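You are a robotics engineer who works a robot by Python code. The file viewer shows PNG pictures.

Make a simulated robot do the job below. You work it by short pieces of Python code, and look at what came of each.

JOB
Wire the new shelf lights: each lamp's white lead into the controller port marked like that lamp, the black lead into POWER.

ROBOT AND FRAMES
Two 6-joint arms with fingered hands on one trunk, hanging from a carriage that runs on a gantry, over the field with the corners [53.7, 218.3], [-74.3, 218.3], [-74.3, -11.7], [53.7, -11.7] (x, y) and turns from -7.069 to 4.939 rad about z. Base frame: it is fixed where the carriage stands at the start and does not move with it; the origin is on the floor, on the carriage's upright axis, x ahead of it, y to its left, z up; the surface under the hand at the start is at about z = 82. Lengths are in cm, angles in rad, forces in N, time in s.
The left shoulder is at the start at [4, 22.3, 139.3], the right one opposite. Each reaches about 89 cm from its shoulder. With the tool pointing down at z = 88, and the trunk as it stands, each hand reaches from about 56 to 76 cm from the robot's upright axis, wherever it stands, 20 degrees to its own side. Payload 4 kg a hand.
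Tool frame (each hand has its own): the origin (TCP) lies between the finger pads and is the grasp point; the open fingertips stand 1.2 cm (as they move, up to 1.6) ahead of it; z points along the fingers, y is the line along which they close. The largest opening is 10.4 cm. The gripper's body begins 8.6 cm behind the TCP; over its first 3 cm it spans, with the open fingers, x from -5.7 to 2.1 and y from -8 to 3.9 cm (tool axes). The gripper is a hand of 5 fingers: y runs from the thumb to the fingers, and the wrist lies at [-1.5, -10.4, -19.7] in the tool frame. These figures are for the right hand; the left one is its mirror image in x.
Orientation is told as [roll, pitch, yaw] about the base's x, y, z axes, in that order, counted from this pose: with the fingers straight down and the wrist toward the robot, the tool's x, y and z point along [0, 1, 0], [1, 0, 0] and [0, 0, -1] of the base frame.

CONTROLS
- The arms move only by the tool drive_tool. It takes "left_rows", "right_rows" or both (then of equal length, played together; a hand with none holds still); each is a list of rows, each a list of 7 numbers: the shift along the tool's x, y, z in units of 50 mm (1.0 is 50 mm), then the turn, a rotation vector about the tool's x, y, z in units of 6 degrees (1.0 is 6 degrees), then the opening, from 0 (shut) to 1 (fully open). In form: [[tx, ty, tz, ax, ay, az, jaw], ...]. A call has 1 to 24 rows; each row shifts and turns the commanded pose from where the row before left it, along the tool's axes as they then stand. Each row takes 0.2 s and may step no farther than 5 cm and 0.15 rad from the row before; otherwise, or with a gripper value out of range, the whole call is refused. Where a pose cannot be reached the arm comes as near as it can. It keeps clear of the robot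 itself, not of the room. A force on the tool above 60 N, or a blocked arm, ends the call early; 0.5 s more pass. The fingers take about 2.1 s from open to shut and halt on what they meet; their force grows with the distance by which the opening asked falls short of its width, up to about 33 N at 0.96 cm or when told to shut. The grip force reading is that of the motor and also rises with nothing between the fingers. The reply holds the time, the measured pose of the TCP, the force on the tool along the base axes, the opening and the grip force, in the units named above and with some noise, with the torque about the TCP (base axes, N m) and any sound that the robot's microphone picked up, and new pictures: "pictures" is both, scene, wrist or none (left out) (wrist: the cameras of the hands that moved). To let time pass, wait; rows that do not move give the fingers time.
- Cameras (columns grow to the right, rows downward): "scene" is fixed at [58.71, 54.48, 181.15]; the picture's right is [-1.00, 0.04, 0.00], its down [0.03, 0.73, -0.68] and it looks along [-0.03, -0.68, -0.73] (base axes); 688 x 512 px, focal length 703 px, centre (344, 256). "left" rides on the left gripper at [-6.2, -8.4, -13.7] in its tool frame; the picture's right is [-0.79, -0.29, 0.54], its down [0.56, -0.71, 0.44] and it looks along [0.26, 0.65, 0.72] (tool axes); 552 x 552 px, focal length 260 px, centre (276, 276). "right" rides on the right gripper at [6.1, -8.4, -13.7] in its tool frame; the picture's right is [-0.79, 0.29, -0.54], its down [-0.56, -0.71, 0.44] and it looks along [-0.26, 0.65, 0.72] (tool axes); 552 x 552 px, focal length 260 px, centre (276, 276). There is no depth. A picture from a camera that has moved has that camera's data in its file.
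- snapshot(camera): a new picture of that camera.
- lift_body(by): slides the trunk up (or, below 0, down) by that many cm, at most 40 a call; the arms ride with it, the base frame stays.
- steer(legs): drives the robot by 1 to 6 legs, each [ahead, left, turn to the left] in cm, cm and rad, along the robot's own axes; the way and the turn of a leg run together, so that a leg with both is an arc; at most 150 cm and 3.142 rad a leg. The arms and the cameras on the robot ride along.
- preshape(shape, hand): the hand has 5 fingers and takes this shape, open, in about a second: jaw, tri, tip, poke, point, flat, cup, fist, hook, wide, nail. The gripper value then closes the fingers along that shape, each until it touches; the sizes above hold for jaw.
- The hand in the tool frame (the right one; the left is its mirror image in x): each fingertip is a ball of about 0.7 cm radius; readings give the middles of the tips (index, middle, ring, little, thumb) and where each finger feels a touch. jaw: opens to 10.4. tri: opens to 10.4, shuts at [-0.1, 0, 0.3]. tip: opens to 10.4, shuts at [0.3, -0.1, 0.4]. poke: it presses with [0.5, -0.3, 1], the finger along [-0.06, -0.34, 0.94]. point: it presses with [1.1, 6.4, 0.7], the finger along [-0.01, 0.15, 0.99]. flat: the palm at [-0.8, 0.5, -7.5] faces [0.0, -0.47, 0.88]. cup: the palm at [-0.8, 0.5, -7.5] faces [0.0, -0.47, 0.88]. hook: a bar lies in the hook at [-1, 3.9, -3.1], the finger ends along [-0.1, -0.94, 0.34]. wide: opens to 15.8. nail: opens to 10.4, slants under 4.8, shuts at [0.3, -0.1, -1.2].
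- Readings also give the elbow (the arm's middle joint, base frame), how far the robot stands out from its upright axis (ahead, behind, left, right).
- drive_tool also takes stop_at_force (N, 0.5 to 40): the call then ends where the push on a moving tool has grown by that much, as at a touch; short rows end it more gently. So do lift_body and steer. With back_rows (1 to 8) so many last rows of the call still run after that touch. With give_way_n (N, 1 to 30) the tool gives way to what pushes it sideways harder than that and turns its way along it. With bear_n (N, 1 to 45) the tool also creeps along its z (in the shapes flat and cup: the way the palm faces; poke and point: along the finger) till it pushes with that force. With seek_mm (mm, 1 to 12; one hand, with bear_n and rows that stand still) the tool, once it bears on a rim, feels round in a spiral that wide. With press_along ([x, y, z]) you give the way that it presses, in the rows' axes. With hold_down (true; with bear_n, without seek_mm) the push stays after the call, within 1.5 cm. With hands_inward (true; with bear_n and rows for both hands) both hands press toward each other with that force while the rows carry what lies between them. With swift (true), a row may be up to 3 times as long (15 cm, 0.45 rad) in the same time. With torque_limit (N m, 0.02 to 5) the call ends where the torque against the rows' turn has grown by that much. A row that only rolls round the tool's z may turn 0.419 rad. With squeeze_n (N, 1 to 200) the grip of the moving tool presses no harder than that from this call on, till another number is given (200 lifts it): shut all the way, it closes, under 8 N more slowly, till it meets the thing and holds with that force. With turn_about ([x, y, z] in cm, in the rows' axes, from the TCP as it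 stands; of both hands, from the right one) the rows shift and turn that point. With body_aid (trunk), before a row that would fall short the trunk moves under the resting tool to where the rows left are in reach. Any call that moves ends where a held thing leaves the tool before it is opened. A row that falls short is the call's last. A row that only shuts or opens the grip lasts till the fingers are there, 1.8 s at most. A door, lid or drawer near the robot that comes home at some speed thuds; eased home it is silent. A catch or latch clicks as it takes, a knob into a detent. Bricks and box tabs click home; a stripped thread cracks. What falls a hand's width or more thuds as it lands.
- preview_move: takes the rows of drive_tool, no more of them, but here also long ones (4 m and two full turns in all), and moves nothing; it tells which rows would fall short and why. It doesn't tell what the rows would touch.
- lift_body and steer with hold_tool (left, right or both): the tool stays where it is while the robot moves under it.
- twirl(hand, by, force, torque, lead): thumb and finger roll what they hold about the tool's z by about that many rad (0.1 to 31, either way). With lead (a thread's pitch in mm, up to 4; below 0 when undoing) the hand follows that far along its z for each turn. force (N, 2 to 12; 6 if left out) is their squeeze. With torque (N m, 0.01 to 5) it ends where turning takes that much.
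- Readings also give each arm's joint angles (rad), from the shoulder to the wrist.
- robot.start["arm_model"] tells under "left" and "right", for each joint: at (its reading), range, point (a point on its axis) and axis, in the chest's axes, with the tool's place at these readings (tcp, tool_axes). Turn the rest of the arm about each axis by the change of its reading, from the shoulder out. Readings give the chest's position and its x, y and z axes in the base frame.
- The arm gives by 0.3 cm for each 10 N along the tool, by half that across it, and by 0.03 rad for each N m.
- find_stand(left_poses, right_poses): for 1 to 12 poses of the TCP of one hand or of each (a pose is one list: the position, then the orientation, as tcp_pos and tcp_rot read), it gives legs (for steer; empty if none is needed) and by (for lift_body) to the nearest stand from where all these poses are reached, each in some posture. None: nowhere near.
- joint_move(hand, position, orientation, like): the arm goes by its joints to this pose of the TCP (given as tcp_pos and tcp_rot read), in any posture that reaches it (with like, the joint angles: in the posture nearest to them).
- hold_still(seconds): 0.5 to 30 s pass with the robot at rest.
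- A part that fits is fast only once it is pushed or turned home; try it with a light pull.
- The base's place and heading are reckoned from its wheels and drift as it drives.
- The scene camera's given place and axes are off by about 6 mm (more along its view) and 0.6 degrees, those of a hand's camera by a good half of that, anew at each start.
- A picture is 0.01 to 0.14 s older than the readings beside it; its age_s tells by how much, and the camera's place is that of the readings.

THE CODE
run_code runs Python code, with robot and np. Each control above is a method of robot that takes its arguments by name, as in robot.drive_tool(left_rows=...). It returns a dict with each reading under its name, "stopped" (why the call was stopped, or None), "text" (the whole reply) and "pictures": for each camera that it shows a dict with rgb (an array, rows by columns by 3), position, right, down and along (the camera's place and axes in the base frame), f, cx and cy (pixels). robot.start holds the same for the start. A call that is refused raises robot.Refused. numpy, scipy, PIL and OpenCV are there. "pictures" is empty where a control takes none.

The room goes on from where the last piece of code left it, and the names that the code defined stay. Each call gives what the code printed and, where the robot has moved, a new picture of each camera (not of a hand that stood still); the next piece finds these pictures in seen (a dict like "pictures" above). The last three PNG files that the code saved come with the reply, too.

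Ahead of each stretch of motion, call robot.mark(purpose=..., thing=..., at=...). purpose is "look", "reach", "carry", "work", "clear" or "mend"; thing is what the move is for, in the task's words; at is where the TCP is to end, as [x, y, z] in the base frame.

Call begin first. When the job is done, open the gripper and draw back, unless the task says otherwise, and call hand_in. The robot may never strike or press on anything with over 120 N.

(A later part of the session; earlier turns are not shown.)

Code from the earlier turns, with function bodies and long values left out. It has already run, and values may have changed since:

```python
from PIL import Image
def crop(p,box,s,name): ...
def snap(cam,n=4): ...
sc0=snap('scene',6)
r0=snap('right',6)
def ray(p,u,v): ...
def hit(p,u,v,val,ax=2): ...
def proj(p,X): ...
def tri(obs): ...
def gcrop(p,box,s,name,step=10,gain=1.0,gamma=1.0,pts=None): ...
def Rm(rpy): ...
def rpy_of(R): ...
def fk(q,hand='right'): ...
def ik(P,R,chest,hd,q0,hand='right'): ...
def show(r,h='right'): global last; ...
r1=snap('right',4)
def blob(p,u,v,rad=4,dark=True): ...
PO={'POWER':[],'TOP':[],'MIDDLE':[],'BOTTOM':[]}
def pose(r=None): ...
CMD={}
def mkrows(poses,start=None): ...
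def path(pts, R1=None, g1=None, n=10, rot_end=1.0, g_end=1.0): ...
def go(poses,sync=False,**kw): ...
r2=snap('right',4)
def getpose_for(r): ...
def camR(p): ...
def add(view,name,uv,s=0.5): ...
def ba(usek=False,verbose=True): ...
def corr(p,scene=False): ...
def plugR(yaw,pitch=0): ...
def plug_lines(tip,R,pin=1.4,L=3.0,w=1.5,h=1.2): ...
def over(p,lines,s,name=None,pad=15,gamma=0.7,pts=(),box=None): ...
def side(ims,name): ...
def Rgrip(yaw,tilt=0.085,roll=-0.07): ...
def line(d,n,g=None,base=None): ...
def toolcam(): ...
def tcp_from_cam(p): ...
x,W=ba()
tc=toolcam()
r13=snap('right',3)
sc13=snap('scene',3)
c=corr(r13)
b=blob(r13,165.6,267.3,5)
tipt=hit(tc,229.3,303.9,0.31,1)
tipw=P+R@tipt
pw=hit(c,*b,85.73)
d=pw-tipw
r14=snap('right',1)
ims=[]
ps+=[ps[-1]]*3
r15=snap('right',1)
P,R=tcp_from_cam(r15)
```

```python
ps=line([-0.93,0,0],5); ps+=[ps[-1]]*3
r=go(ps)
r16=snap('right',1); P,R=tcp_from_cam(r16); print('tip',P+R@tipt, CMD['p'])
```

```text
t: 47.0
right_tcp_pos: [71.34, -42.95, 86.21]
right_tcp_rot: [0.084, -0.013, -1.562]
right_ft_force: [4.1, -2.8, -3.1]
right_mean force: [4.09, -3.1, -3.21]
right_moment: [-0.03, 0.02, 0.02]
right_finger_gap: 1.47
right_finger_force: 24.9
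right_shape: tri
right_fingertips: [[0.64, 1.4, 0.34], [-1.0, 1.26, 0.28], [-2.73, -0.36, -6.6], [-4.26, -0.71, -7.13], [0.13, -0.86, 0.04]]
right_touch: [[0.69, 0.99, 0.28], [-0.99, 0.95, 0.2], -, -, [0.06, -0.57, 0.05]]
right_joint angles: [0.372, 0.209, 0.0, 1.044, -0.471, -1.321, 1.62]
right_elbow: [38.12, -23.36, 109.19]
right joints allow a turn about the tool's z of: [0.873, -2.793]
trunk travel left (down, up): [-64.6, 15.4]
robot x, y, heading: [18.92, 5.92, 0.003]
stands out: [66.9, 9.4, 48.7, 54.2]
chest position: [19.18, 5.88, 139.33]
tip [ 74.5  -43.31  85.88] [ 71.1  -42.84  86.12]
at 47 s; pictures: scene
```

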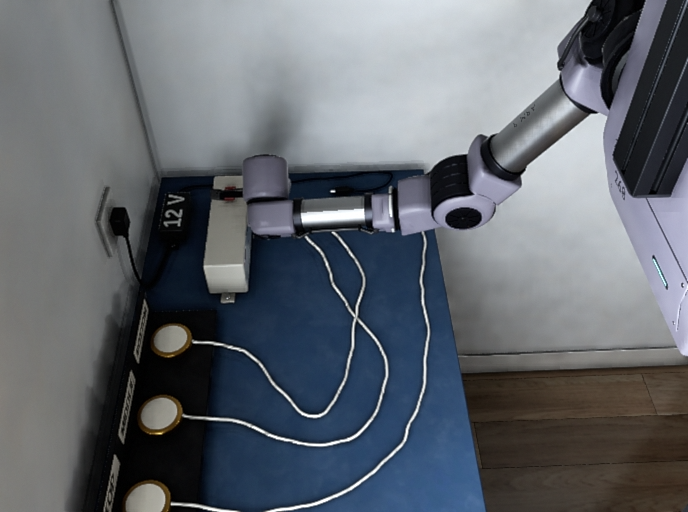

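```python
robot.mark(purpose='clear',thing="MIDDLE lamp's white lead",at=[70.8,-42.8,87.6])
ps=line([0.1,0,0],3,g=2.7/10.4)
ps+=line([-0.3,0,1.5],2,base=ps[-1])
r=go(ps)
gpT=W['tipT']+plugR(0.13)@[-3.15,0,0]; print(gpT)
robot.mark(purpose='reach',thing="TOP lamp's white lead",at=[float(gpT[0]),float(gpT[1]),83.25])
ps=path([CMD['p']+[-1.6,-0.2,2.0],[60,-46,90.3],[gpT[0]+0.3,gpT[1]+0.1,86.2]],Rgrip(0.13,roll=-0.01),3.0/10.4,n=12)
pv=robot.preview_move(right_rows=mkrows(ps))['text']; print(pv); assert pv.startswith('every')
r=go(ps)
r17=snap('right',3); c=corr(r17)
over(c,plug_lines(W['tipT'],plugR(0.13)),8,'a.png',pad=35)
gcrop(r17,(0,0,300,200),4,'b.png',gamma=.7,step=20,pts=[proj(c,W[k]) for k in PO])
```

```text
t: 50.1
right_tcp_pos: [70.88, -42.84, 87.64]
right_tcp_rot: [0.082, -0.013, -1.564]
right_ft_force: [0.8, 0.3, 0.1]
right_moment: [0.02, -0.02, -0.01]
right_finger_gap: 2.68
right_finger_force: 0.1
right_shape: tri
right_fingertips: [[0.64, 2.19, 0.4], [-0.9, 1.95, 0.45], [-2.61, -0.68, -5.58], [-4.15, -0.94, -6.26], [0.02, -2.18, 0.32]]
right_joint angles: [0.353, 0.218, 0.0, 1.124, -0.456, -1.377, 1.592]
right_elbow: [37.39, -23.71, 108.57]
right joints allow a turn about the tool's z of: [0.873, -2.793]
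trunk travel left (down, up): [-64.6, 15.4]
robot x, y, heading: [18.91, 5.92, 0.003]
stands out: [66.8, 9.4, 48.7, 54.6]
chest position: [19.14, 5.91, 139.33]
[ 52.36 -48.02  82.88]
every row is in reach
right fingertips at the last pose, as now bent (base frame): [[53.7, -49.9, 86.0], [52.0, -50.0, 85.8], [49.6, -47.6, 91.6], [47.9, -47.6, 92.1], [52.5, -45.9, 86.0]]
t: 52.9
right_tcp_pos: [52.61, -48.11, 86.29]
right_tcp_rot: [0.084, -0.014, -1.441]
right_ft_force: [0.0, -0.5, -0.2]
right_moment: [-0.02, -0.02, 0.01]
right_finger_gap: 2.89
right_finger_force: 0.2
right_shape: tri
right_fingertips: [[0.72, 2.21, 0.51], [-1.01, 2.16, 0.44], [-2.61, -0.68, -5.58], [-4.15, -0.94, -6.26], [0.02, -2.18, 0.27]]
right_joint angles: [-0.297, 0.525, 0.0, 1.707, -0.166, -1.325, 1.686]
right_elbow: [17.28, -33.69, 109.8]
right joints allow a turn about the tool's z of: [1.396, -1.396]
trunk travel left (down, up): [-64.6, 15.4]
robot x, y, heading: [18.91, 5.91, 0.003]
stands out: [66.8, 9.4, 48.7, 60.1]
chest position: [19.13, 5.89, 139.33]
at 53 s; pictures: scene, right, a.png, b.png
```

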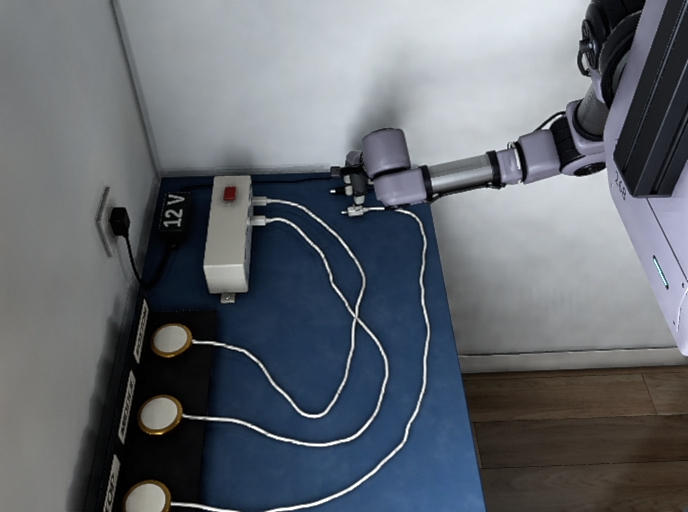

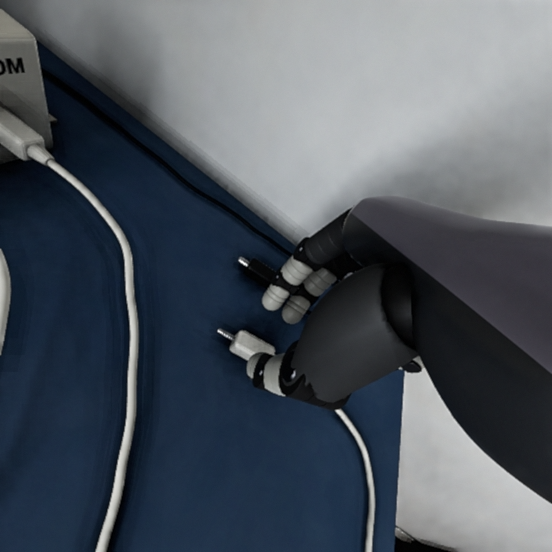

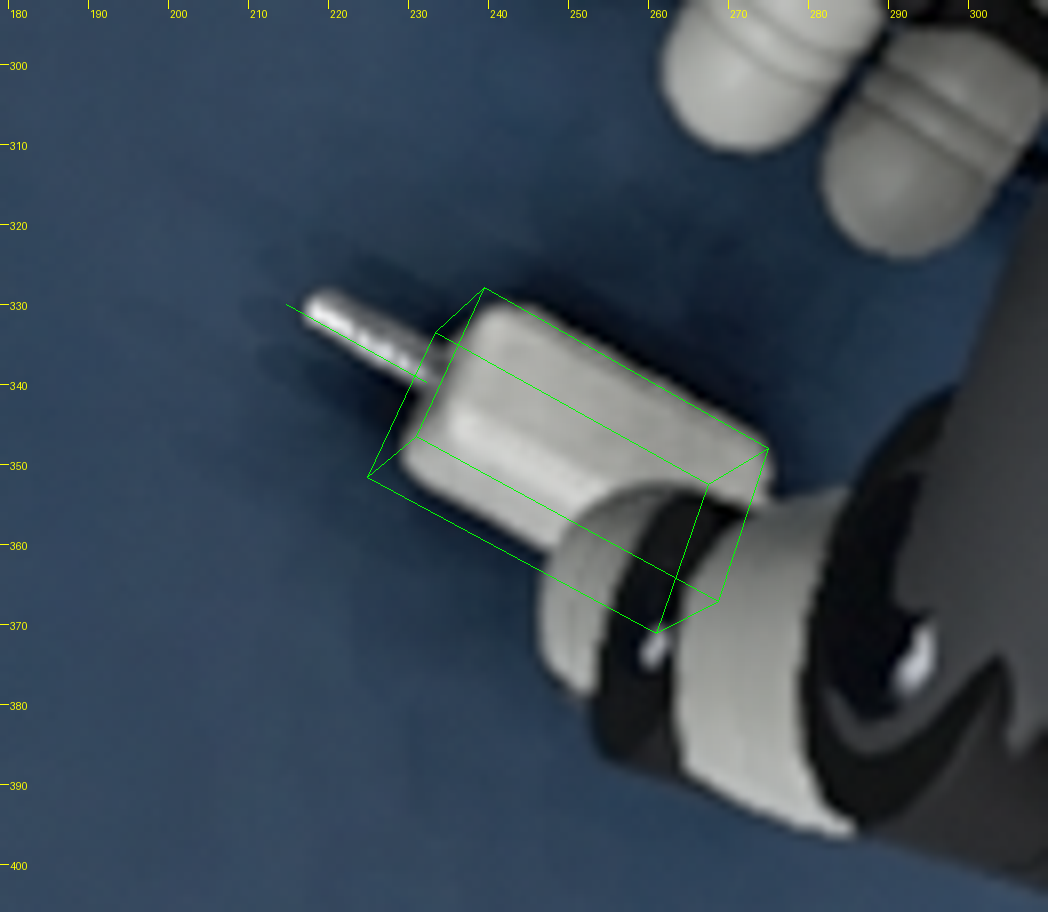

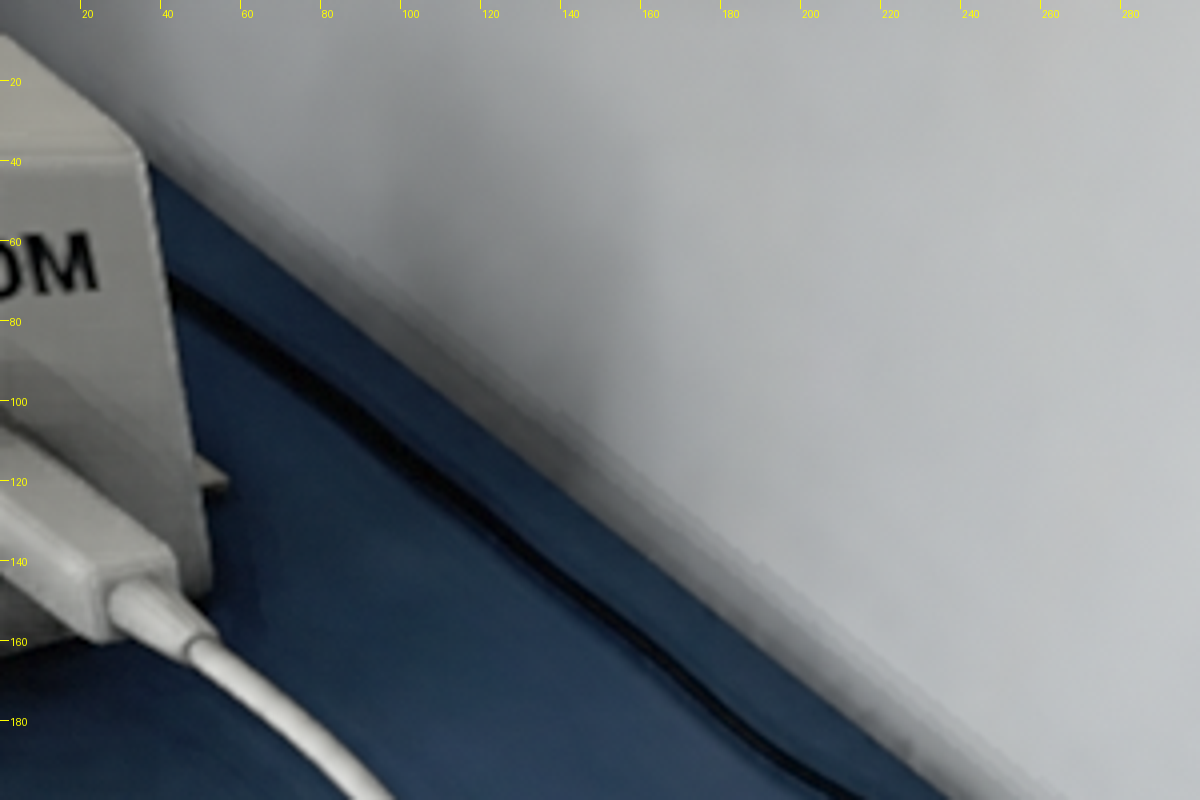

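```python
P,R=tcp_from_cam(r17); t=hit(c,217.2,329.5,82.82); print(P,CMD['p'],t)
gp=t+plugR(0.13)@[-3.17,0.18,0]; print(gp)
ps=path([[gp[0]+0.05,gp[1],85.0],[gp[0],gp[1],83.8]],Rgrip(0.13,roll=-0.01),2.9/10.4,n=4)
ps+=line([0,0,-0.55],4,base=ps[-1])
r=go(ps,stop_at_force=3)
r18=snap('right',2)
P,R=tcp_from_cam(r18); print(P,CMD['p'])
if abs(r['right_tcp_pos'][2]-83.3)<0.3:
    ps=line([0,0,0],2,g=1.9/10.4)+line([0,0,0],2,g=0.0)
    r=go(ps,squeeze_n=25)
r19=snap('right',3); P,R=tcp_from_cam(r19); print(P,CMD['p'])
side([over(corr(q),plug_lines(t,plugR(0.13)),8,box=(215,285,305,375)) for q in (r18,r19)],'a.png')
```

```text
[ 52.69 -48.14  86.35] [ 52.66 -47.92  86.2 ] [ 55.37 -47.79  82.82]
[ 52.21 -48.02  82.82]
t: 55.1
right_tcp_pos: [52.37, -48.13, 83.24]
right_tcp_rot: [0.084, -0.014, -1.441]
right_ft_force: [0.3, 0.6, -0.1]
right_moment: [0.02, 0.01, 0.02]
right_finger_gap: 2.89
right_finger_force: 0.1
right_shape: tri
right_fingertips: [[0.72, 2.21, 0.51], [-1.01, 2.16, 0.44], [-2.61, -0.68, -5.58], [-4.15, -0.94, -6.26], [0.02, -2.18, 0.27]]
right_joint angles: [-0.281, 0.478, 0.0, 1.606, -0.215, -1.239, 1.693]
right_elbow: [17.64, -32.11, 109.09]
right joints allow a turn about the tool's z of: [1.745, -1.396]
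trunk travel left (down, up): [-64.6, 15.4]
robot x, y, heading: [18.91, 5.92, 0.003]
stands out: [66.8, 9.4, 48.7, 60.1]
chest position: [19.15, 5.9, 139.33]
[ 52.36 -48.05  83.33] [ 52.21 -48.02  83.25]
t: 57.0
right_tcp_pos: [52.33, -48.13, 83.21]
right_tcp_rot: [0.084, -0.014, -1.441]
right_ft_force: [0.6, -0.6, 0.2]
right_mean force: [0.04, 0.17, -0.12]
right_moment: [-0.05, -0.01, 0.03]
right_finger_gap: 1.48
right_finger_force: 25.1
right_shape: tri
right_fingertips: [[0.75, 1.51, 0.37], [-0.93, 1.26, 0.33], [-2.64, -0.59, -6.35], [-4.18, -0.73, -6.84], [-0.03, -0.9, 0.13]]
right_touch: [[0.75, 1.14, 0.27], [-1.01, 0.96, 0.16], -, -, [0.02, -0.37, 0.1]]
right_joint angles: [-0.283, 0.478, 0.0, 1.606, -0.215, -1.237, 1.693]
right_elbow: [17.88, -32.1, 109.17]
right joints allow a turn about the tool's z of: [1.745, -1.396]
trunk travel left (down, up): [-64.6, 15.4]
robot x, y, heading: [18.91, 5.91, 0.003]
stands out: [66.8, 9.4, 48.7, 59.6]
chest position: [19.14, 5.9, 139.33]
[ 52.34 -48.05  83.31] [ 52.21 -48.02  83.25]
at 57 s; pictures: scene, right, a.png
```

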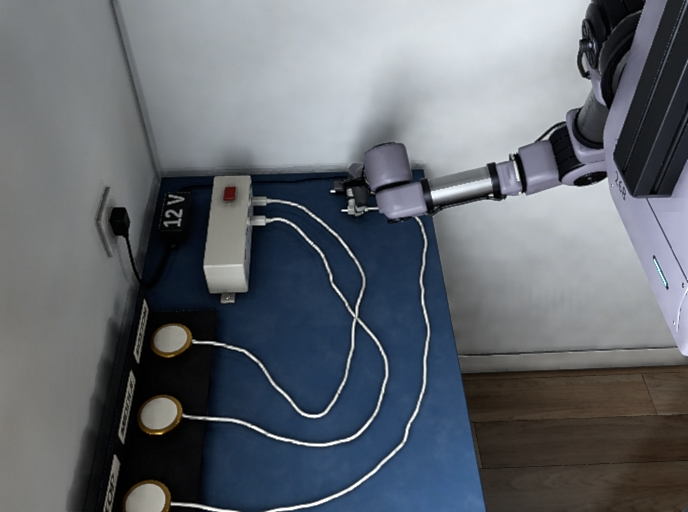

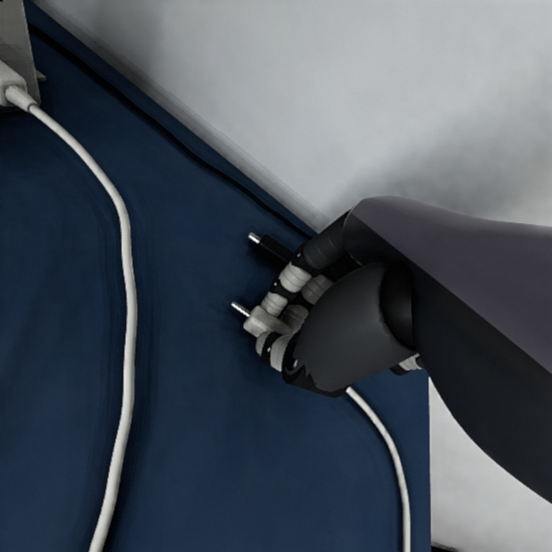

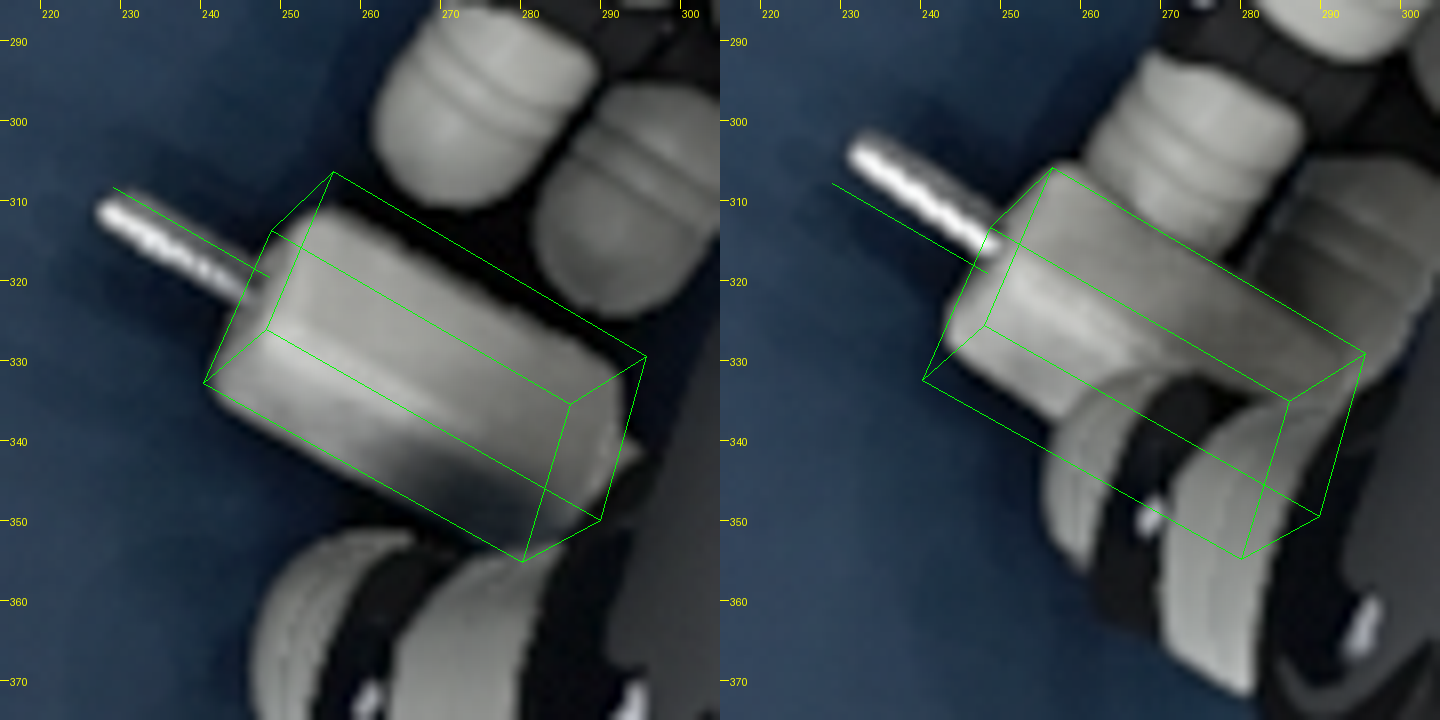

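```python
tipt=hit(tc,231.3,302.5,0.66,2); bt=hit(tc,249.3,314.6,0.54,2); print(tipt,bt, hit(tc,229.3,303.9,0.63,2),hit(tc,248.7,315.9,0.51,2))
a=tipt-bt; dyaw=np.arctan2(a[1],a[0]); print(dyaw)
Ri=Rgrip(0.004+0.8*dyaw,tilt=0.082,roll=-0.01); print(Ri@a/np.linalg.norm(a))
Pin=W['TOP']+[-0.03,-0.04,0.02]-Ri@tipt; print(Pin)
robot.mark(purpose='carry',thing="TOP lamp's white lead",at=[float(v) for v in Pin+[1.4,0,0]])
p0=CMD['p']
ps=path([p0+[0.7,0.7,2.6],[58.5,-41.3,88.6],Pin+[-4.3,0,0]],Ri,0.0,n=13)
ps+=[ps[-1]]*2
pv=robot.preview_move(right_rows=mkrows(ps))['text']; assert pv.startswith('every')
r=go(ps)
r20=snap('right',3); sc20=snap('scene',3)
c=corr(r20); P,R=tcp_from_cam(r20); print(P,rpy_of(R).round(3).tolist())
gcrop(r20,(130,230,310,370),7,'a.png',gamma=.7,pts=[proj(c,W['TOP']),proj(c,P+R@tipt)])
```

```text
[3.05 0.49 0.66] [1.7  0.38 0.54] [3.12 0.31 0.63] [1.71 0.26 0.51]
0.07549048851204765
[ 1.   -0.01 -0.01]
[ 69.99 -37.43  86.12]
t: 60.2
right_tcp_pos: [65.81, -37.41, 86.32]
right_tcp_rot: [0.085, -0.012, -1.505]
right_ft_force: [0.1, 0.4, 1.0]
right_mean force: [0.06, -0.41, -0.2]
right_moment: [0.01, -0.02, 0.05]
right_finger_gap: 1.48
right_finger_force: 25.5
right_shape: tri
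right_fingertips: [[0.75, 1.51, 0.37], [-0.93, 1.26, 0.33], [-2.69, -0.49, -6.55], [-4.28, -0.72, -7.02], [-0.03, -0.9, 0.13]]
right_touch: [[0.64, 0.95, 0.26], [-1.02, 0.91, 0.12], -, -, [-0.01, -0.42, 0.14]]
right_joint angles: [0.15, 0.133, 0.0, 1.377, -0.525, -1.415, 1.576]
right_elbow: [31.19, -20.91, 105.81]
right joints allow a turn about the tool's z of: [1.571, -4.189]
trunk travel left (down, up): [-64.6, 15.4]
robot x, y, heading: [18.91, 5.91, 0.003]
stands out: [66.8, 9.4, 48.7, 48.9]
chest position: [19.14, 5.9, 139.33]
[ 65.76 -37.53  86.14] [0.083, -0.014, -1.507]
at 60 s; pictures: scene, right, a.png
```

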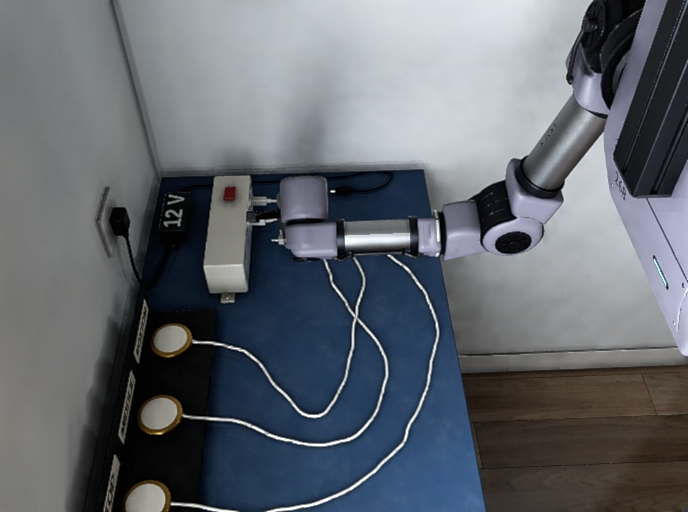

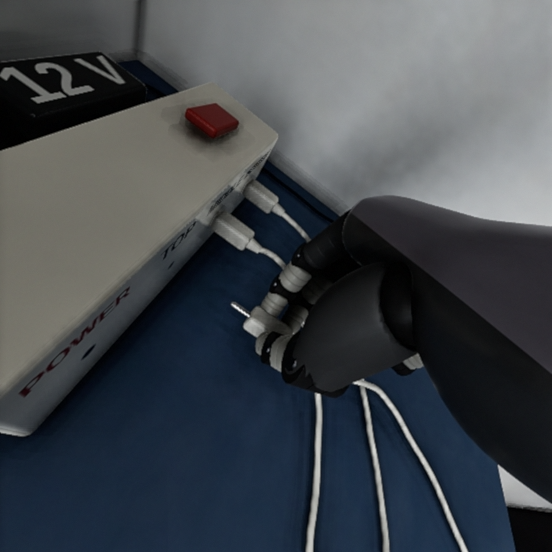

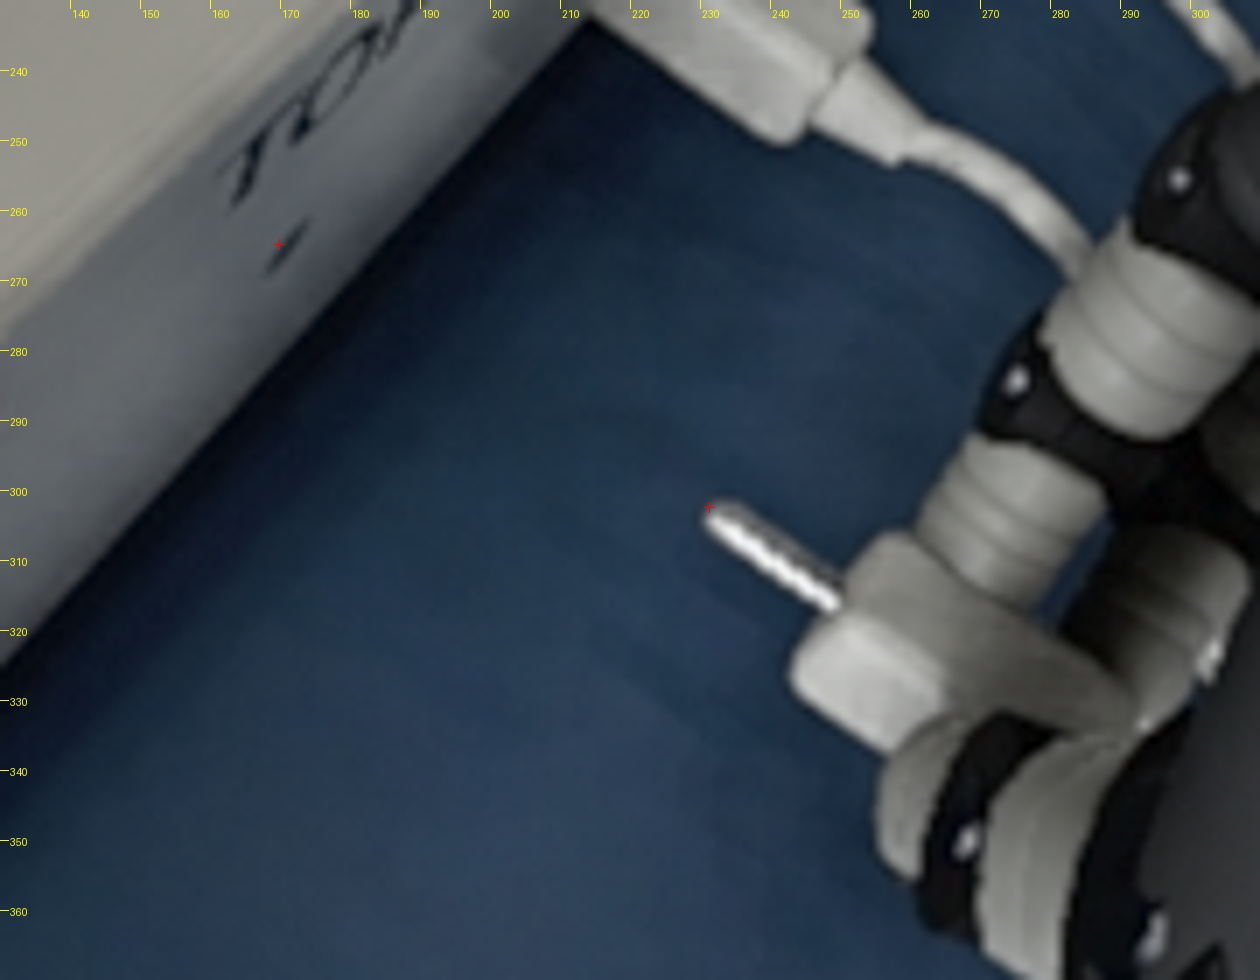

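```python
b=blob(r20,171,265.2,5); print(b)
tipt=hit(tc,231.0,302.6,0.66,2); pw=hit(c,*b,85.72)
Rn=Rgrip(0.04,tilt=0.088,roll=-0.01); Ra=Rn@CMD['R'].T@R
d=pw-(P+Ra@tipt); print(tipt,pw,d)
assert abs(d[1])<0.35 and abs(d[2])<0.3
robot.mark(purpose='work',thing="TOP lamp's white lead into the TOP port",at=[float(v) for v in CMD['p']+d+[1.4,0,0]])
ps=path([CMD['p']+[2.2,d[1],d[2]],CMD['p']+[d[0]-0.5,d[1],d[2]]],Rn,n=8,rot_end=0.6)
ps+=line([1.2,0,0],8,base=ps[-1]); ps+=[ps[-1]]*2
r=go(ps,stop_at_force=6)
r21=snap('right',2)
P,R=tcp_from_cam(r21); print('tip',P+R@tipt,CMD['p'])
ims=[]
for q in (r20,r21):
    gcrop(q,(220,255,315,365),8,'tmp.bmp',gamma=.6); ims.append(Image.open('tmp.bmp').convert('RGB'))
side(ims,'a.png')
```

```text
(np.float64(171.02906051252648), np.float64(265.31174241502896))
[3.06 0.47 0.66] [ 73.06 -37.68  85.72] [ 4.18  0.2  -0.04]
t: 64.1
right_tcp_pos: [70.48, -37.31, 86.09]
right_tcp_rot: [0.082, -0.012, -1.533]
right_ft_force: [-3.1, -0.2, 0.4]
right_mean force: [-2.96, -0.14, 0.2]
right_moment: [0.04, -0.01, -0.01]
right_finger_gap: 1.48
right_finger_force: 25.1
right_shape: tri
right_fingertips: [[0.75, 1.51, 0.37], [-0.93, 1.26, 0.33], [-2.69, -0.49, -6.55], [-4.28, -0.72, -7.02], [-0.03, -0.9, 0.13]]
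right_touch: [[0.7, 0.97, 0.27], [-0.92, 0.86, 0.15], -, -, [-0.02, -0.46, 0.17]]
right_joint angles: [0.309, 0.11, 0.0, 1.164, -0.557, -1.379, 1.614]
right_elbow: [35.89, -20.11, 107.65]
right joints allow a turn about the tool's z of: [1.222, -3.142]
trunk travel left (down, up): [-64.6, 15.4]
robot x, y, heading: [18.91, 5.92, 0.003]
stands out: [66.8, 9.4, 48.7, 48.6]
chest position: [19.01, 5.99, 139.3]
tip [ 73.56 -37.58  85.74] [ 70.56 -37.24  86.07]
at 64 s; pictures: scene, right, a.png
```

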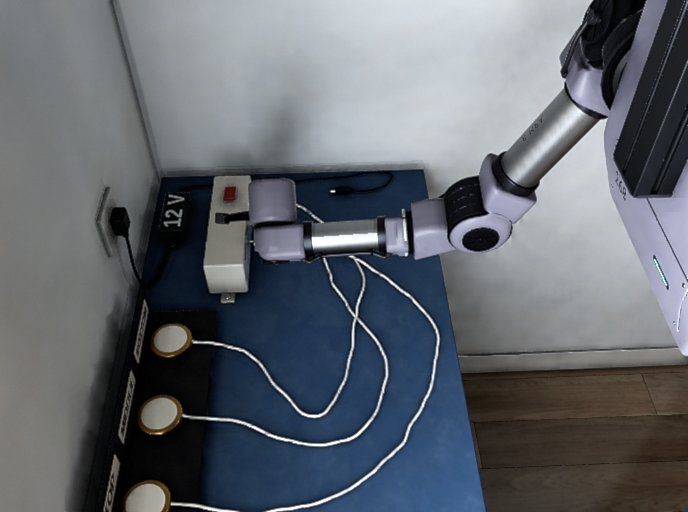

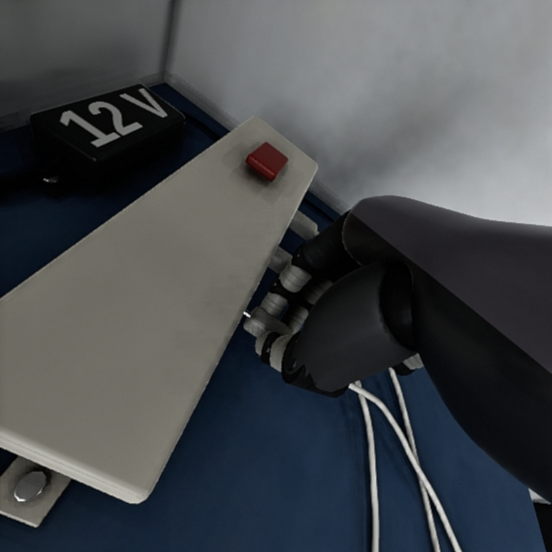

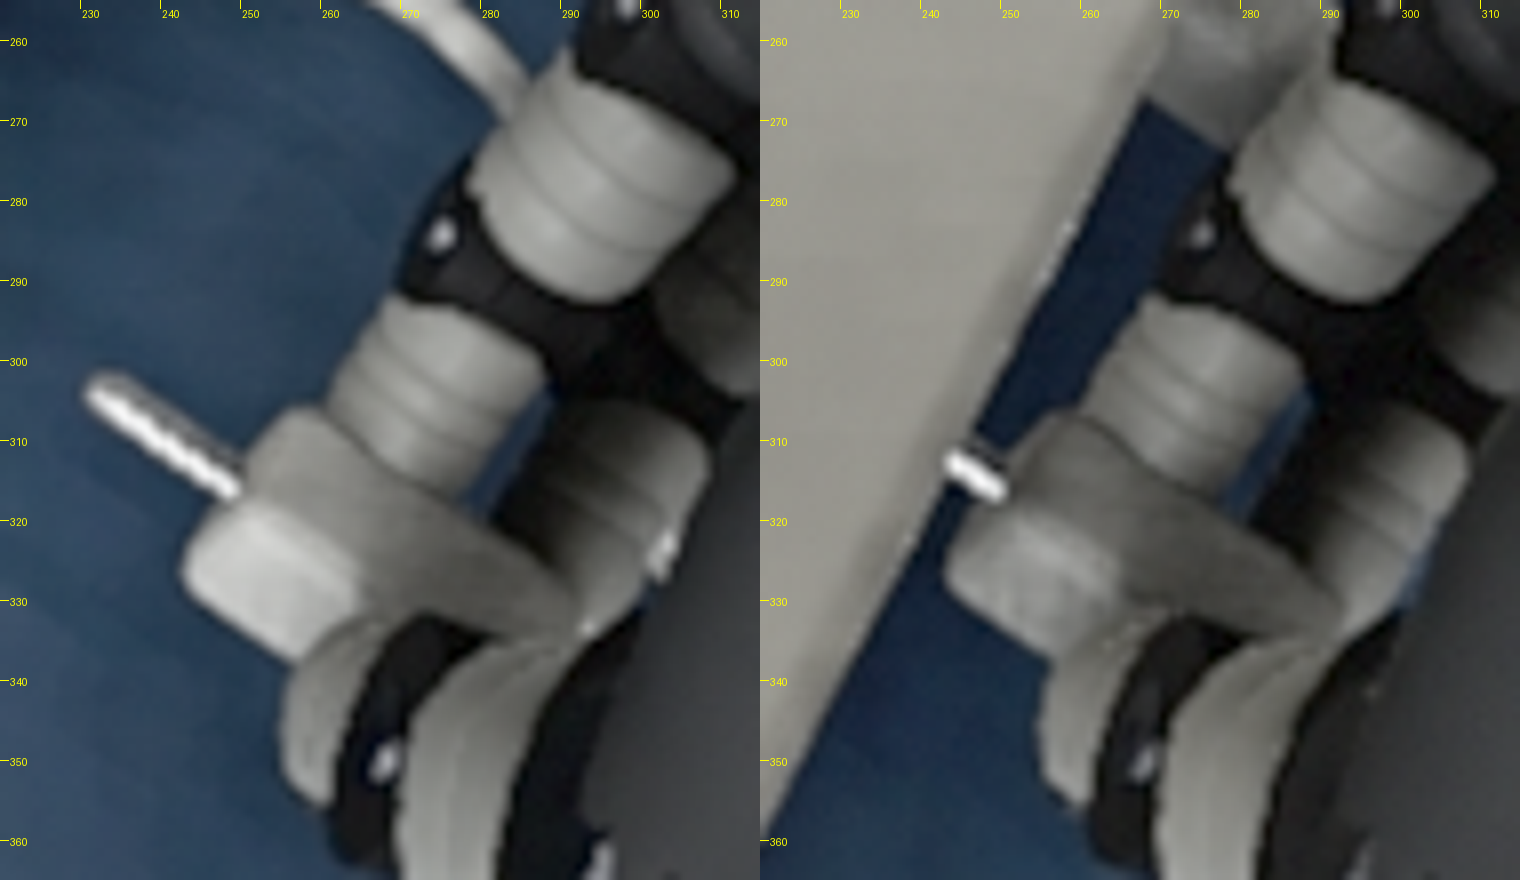

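```python
ps=line([1.5,0,0],9); ps+=[ps[-1]]*3
r=go(ps,stop_at_force=16)
r22=snap('right',1)
P,R=tcp_from_cam(r22); print('tip',P+R@tipt,CMD['p'])
if 'snap' in r['text'] and not r['stopped']:
    Fx=-r['right_mean force'][0]
    ps=line([-(Fx+3)/16.5,0,0],5); ps+=[ps[-1]]*3
    r=go(ps)
    r23=snap('right',1); P,R=tcp_from_cam(r23); print('tip',P+R@tipt, CMD['p'])
```

```text
t: 66.7
right_tcp_pos: [71.51, -37.47, 86.11]
right_tcp_rot: [0.077, -0.016, -1.538]
right_ft_force: [-11.9, -2.4, 2.7]
right_mean force: [-11.51, -2.47, 2.55]
right_moment: [-0.02, 0.01, -0.03]
right_finger_gap: 1.38
right_finger_force: 24.6
right_shape: tri
right_fingertips: [[0.75, 1.34, 0.41], [-1.01, 1.2, 0.31], [-2.69, -0.49, -6.55], [-4.28, -0.72, -7.02], [-0.09, -1.02, 0.15]]
right_touch: [[0.68, 0.87, 0.17], [-1.02, 0.84, 0.27], -, -, [-0.03, -0.52, 0.24]]
right_joint angles: [0.358, 0.108, 0.0, 1.093, -0.565, -1.363, 1.623]
right_elbow: [37.41, -20.27, 108.48]
right joints allow a turn about the tool's z of: [1.047, -2.967]
trunk travel left (down, up): [-64.6, 15.4]
robot x, y, heading: [18.91, 5.91, 0.003]
stands out: [66.6, 9.4, 48.7, 48.8]
chest position: [18.81, 5.98, 139.32]
heard: snap
tip [ 74.61 -37.78  85.69] [ 72.06 -37.24  86.07]
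t: 68.5
right_tcp_pos: [71.48, -37.35, 86.17]
right_tcp_rot: [0.085, -0.014, -1.531]
right_ft_force: [1.7, -3.2, -2.5]
right_mean force: [2.21, -3.78, -4.04]
right_moment: [0.0, 0.01, 0.03]
right_finger_gap: 1.38
right_finger_force: 25.0
right_shape: tri
right_fingertips: [[0.8, 1.42, 0.36], [-1.01, 1.2, 0.31], [-2.69, -0.49, -6.55], [-4.28, -0.72, -7.02], [0.05, -0.99, 0.24]]
right_touch: [[0.62, 1.0, 0.24], [-1.02, 0.76, 0.28], -, -, [-0.01, -0.49, 0.25]]
right_joint angles: [0.339, 0.11, 0.0, 1.122, -0.562, -1.363, 1.62]
right_elbow: [37.13, -20.11, 108.13]
right joints allow a turn about the tool's z of: [1.047, -3.142]
trunk travel left (down, up): [-64.6, 15.4]
robot x, y, heading: [18.91, 5.91, 0.003]
stands out: [66.8, 9.4, 48.7, 48.7]
chest position: [19.02, 5.86, 139.29]
tip [ 74.47 -37.92  85.86] [ 71.18 -37.24  86.07]
at 69 s; pictures: scene, right
```

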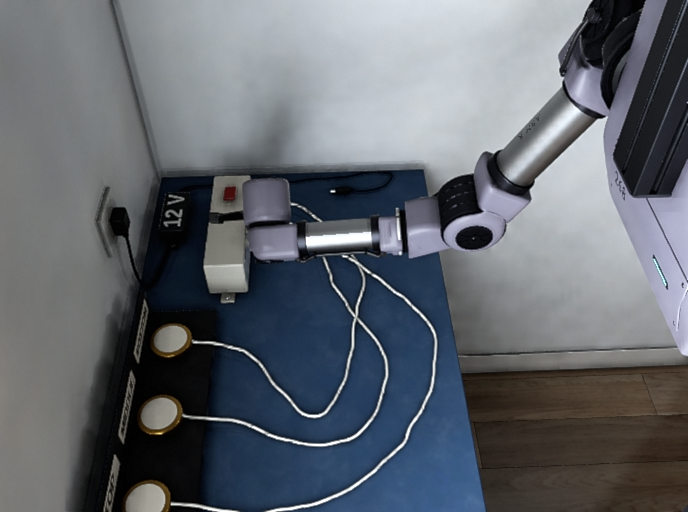

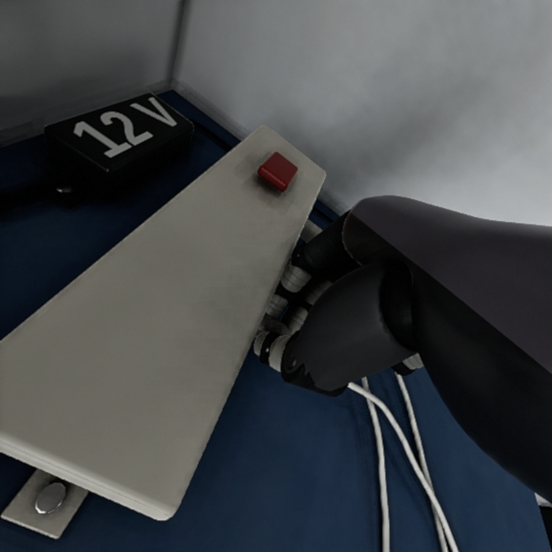

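```python
lnK=plug_lines(W['tipK']+[-0.05,-0.05,0],plugR(0.02),pin=1.1,L=2.9,w=1.2,h=1.2)
side([over(corr(q),lnK,11,pad=10,gamma=.45) for q in (r17,r18)],'a.png')
side([over(corr(q),lnK,11,pad=10,gamma=.45) for q in (r0,r1,r2)],'b.png')
scc=corr(sc0,True)
pts=[(354,190),(370,191),(385,185),(392,176),(380,172),(360,174),(340,177),(300,180),(252,182),(213,185),(190,187),(178,192)]
C=np.array([hit(scc,*q,82.4) for q in pts]); print(C, np.linalg.norm(np.diff(C,axis=0),axis=1).sum())
gcrop(sc0,(140,160,420,260),5,'c.png',gamma=.5,step=20)
```

```text
[[ 52.52 -54.79  82.4 ]
 [ 49.21 -54.33  82.4 ]
 [ 45.94 -56.05  82.4 ]
 [ 44.23 -58.84  82.4 ]
 [ 46.68 -60.25  82.4 ]
 [ 50.99 -59.79  82.4 ]
 [ 55.28 -59.02  82.4 ]
 [ 63.77 -58.44  82.4 ]
 [ 73.89 -58.26  82.4 ]
 [ 82.04 -57.67  82.4 ]
 [ 86.81 -57.26  82.4 ]
 [ 89.14 -55.81  82.4 ]] 56.165587489893475
at 69 s; pictures: a.png, b.png, c.png
```

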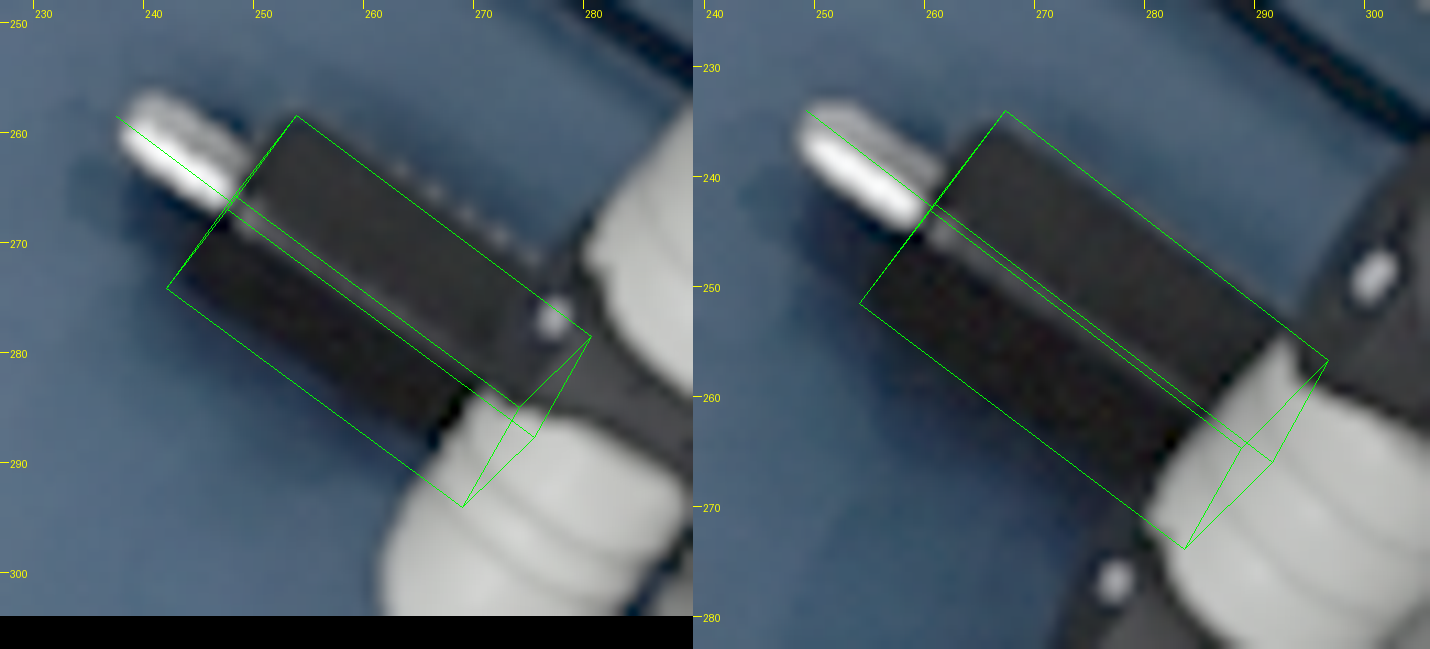

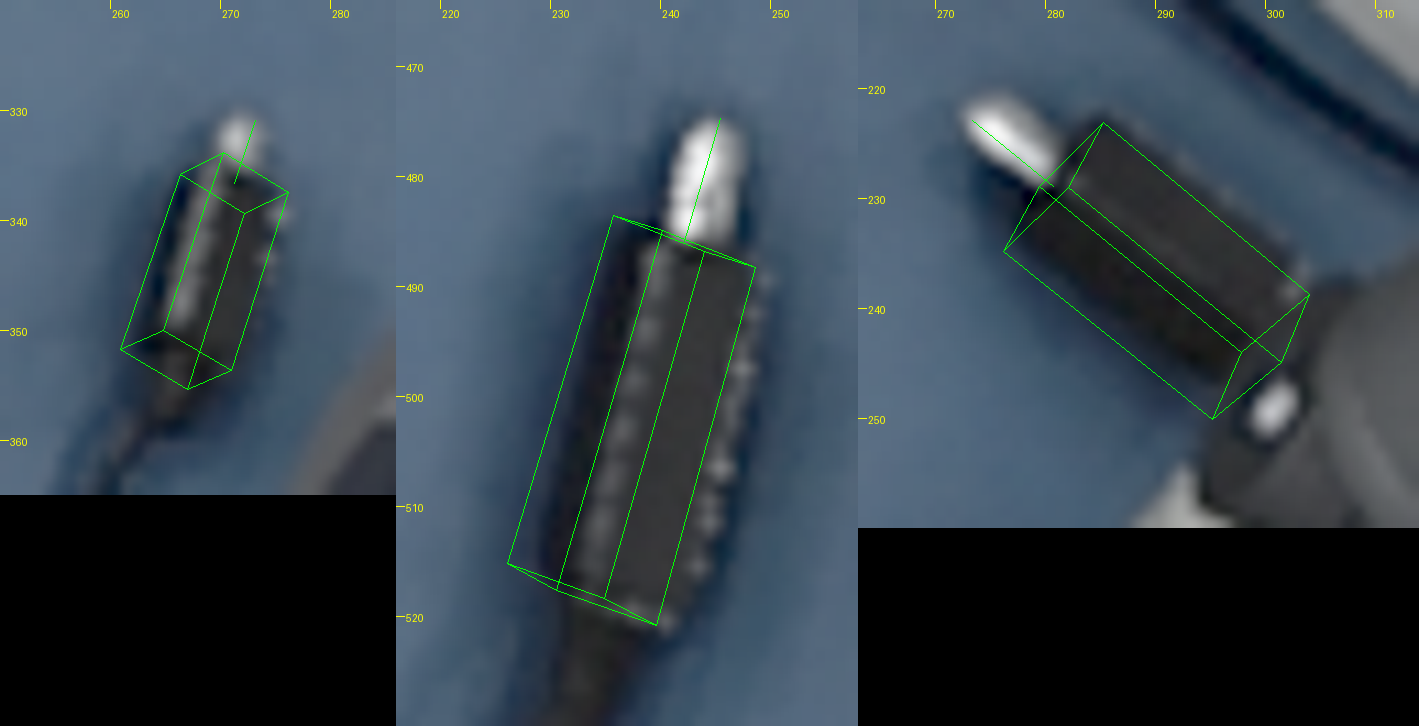

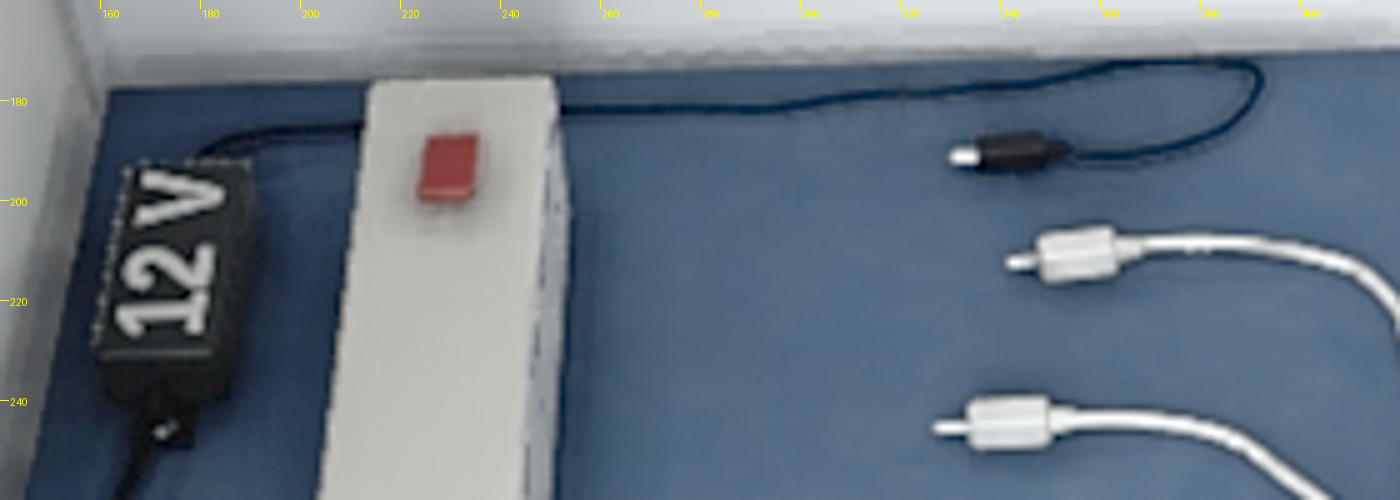

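```python
robot.mark(purpose='clear',thing="TOP lamp's white lead",at=[70.9,-37.2,87.6])
ps=line([0.05,0,0],3,g=2.7/10.4)
ps+=line([-0.3,0,1.5],2,base=ps[-1])
r=go(ps)
gpK=W['tipK']+[-0.05,-0.05,0]+plugR(0.075)@[-2.78,0.15,0]; print(gpK)
robot.mark(purpose='reach',thing="black lead",at=[float(gpK[0]),float(gpK[1]),83.2])
ps=path([CMD['p']+[-1.4,-0.8,2.1],[61,-47.3,90.3],[gpK[0]+0.3,gpK[1]+0.3,86.2]],Rgrip(0.075,roll=-0.01),2.7/10.4,n=13)
pv=robot.preview_move(right_rows=mkrows(ps))['text']; print(pv); assert pv.startswith('every')
r=go(ps)
r24=snap('right',3); c=corr(r24)
over(c,plug_lines(W['tipK']+[-0.05,-0.05,0],plugR(0.075),pin=1.1,L=2.85,w=1.2,h=1.1),10,'a.png',pad=25,gamma=.5)
```

```text
t: 71.6
right_tcp_pos: [70.93, -37.2, 87.87]
right_tcp_rot: [0.085, -0.012, -1.532]
right_ft_force: [1.4, 0.3, 0.3]
right_moment: [0.0, 0.0, -0.03]
right_finger_gap: 2.75
right_finger_force: 0.1
right_shape: tri
right_fingertips: [[0.74, 2.08, 0.37], [-0.97, 1.96, 0.41], [-2.6, -0.71, -5.59], [-4.26, -0.92, -6.23], [-0.02, -2.08, 0.25]]
right_joint angles: [0.323, 0.112, 0.0, 1.197, -0.552, -1.415, 1.588]
right_elbow: [36.64, -20.15, 108.2]
right joints allow a turn about the tool's z of: [1.222, -3.316]
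trunk travel left (down, up): [-64.6, 15.4]
robot x, y, heading: [18.91, 5.91, 0.003]
stands out: [66.8, 9.4, 48.7, 49.1]
chest position: [19.02, 5.88, 139.29]
[ 54.69 -54.16  82.84]
every row is in reach
right fingertips at the last pose, as now bent (base frame): [[56.0, -55.9, 86.1], [54.3, -56.0, 85.9], [52.0, -53.4, 91.7], [50.3, -53.3, 92.2], [55.0, -51.8, 86.1]]
t: 74.6
right_tcp_pos: [55.26, -53.87, 86.42]
right_tcp_rot: [0.09, -0.01, -1.494]
right_ft_force: [0.2, -0.1, 0.7]
right_moment: [0.04, 0.0, 0.02]
right_finger_gap: 2.75
right_finger_force: 0.1
right_shape: tri
right_fingertips: [[0.74, 2.08, 0.37], [-0.97, 1.96, 0.41], [-2.6, -0.71, -5.59], [-4.26, -0.92, -6.23], [0.04, -2.26, 0.33]]
right_joint angles: [-0.183, 0.613, 0.0, 1.529, -0.063, -1.267, 1.682]
right_elbow: [20.66, -36.0, 110.98]
right joints allow a turn about the tool's z of: [2.094, -1.222]
trunk travel left (down, up): [-64.6, 15.4]
robot x, y, heading: [18.91, 5.91, 0.003]
stands out: [66.8, 9.4, 48.7, 65.8]
chest position: [19.01, 5.88, 139.29]
at 75 s; pictures: scene, right, a.png
```

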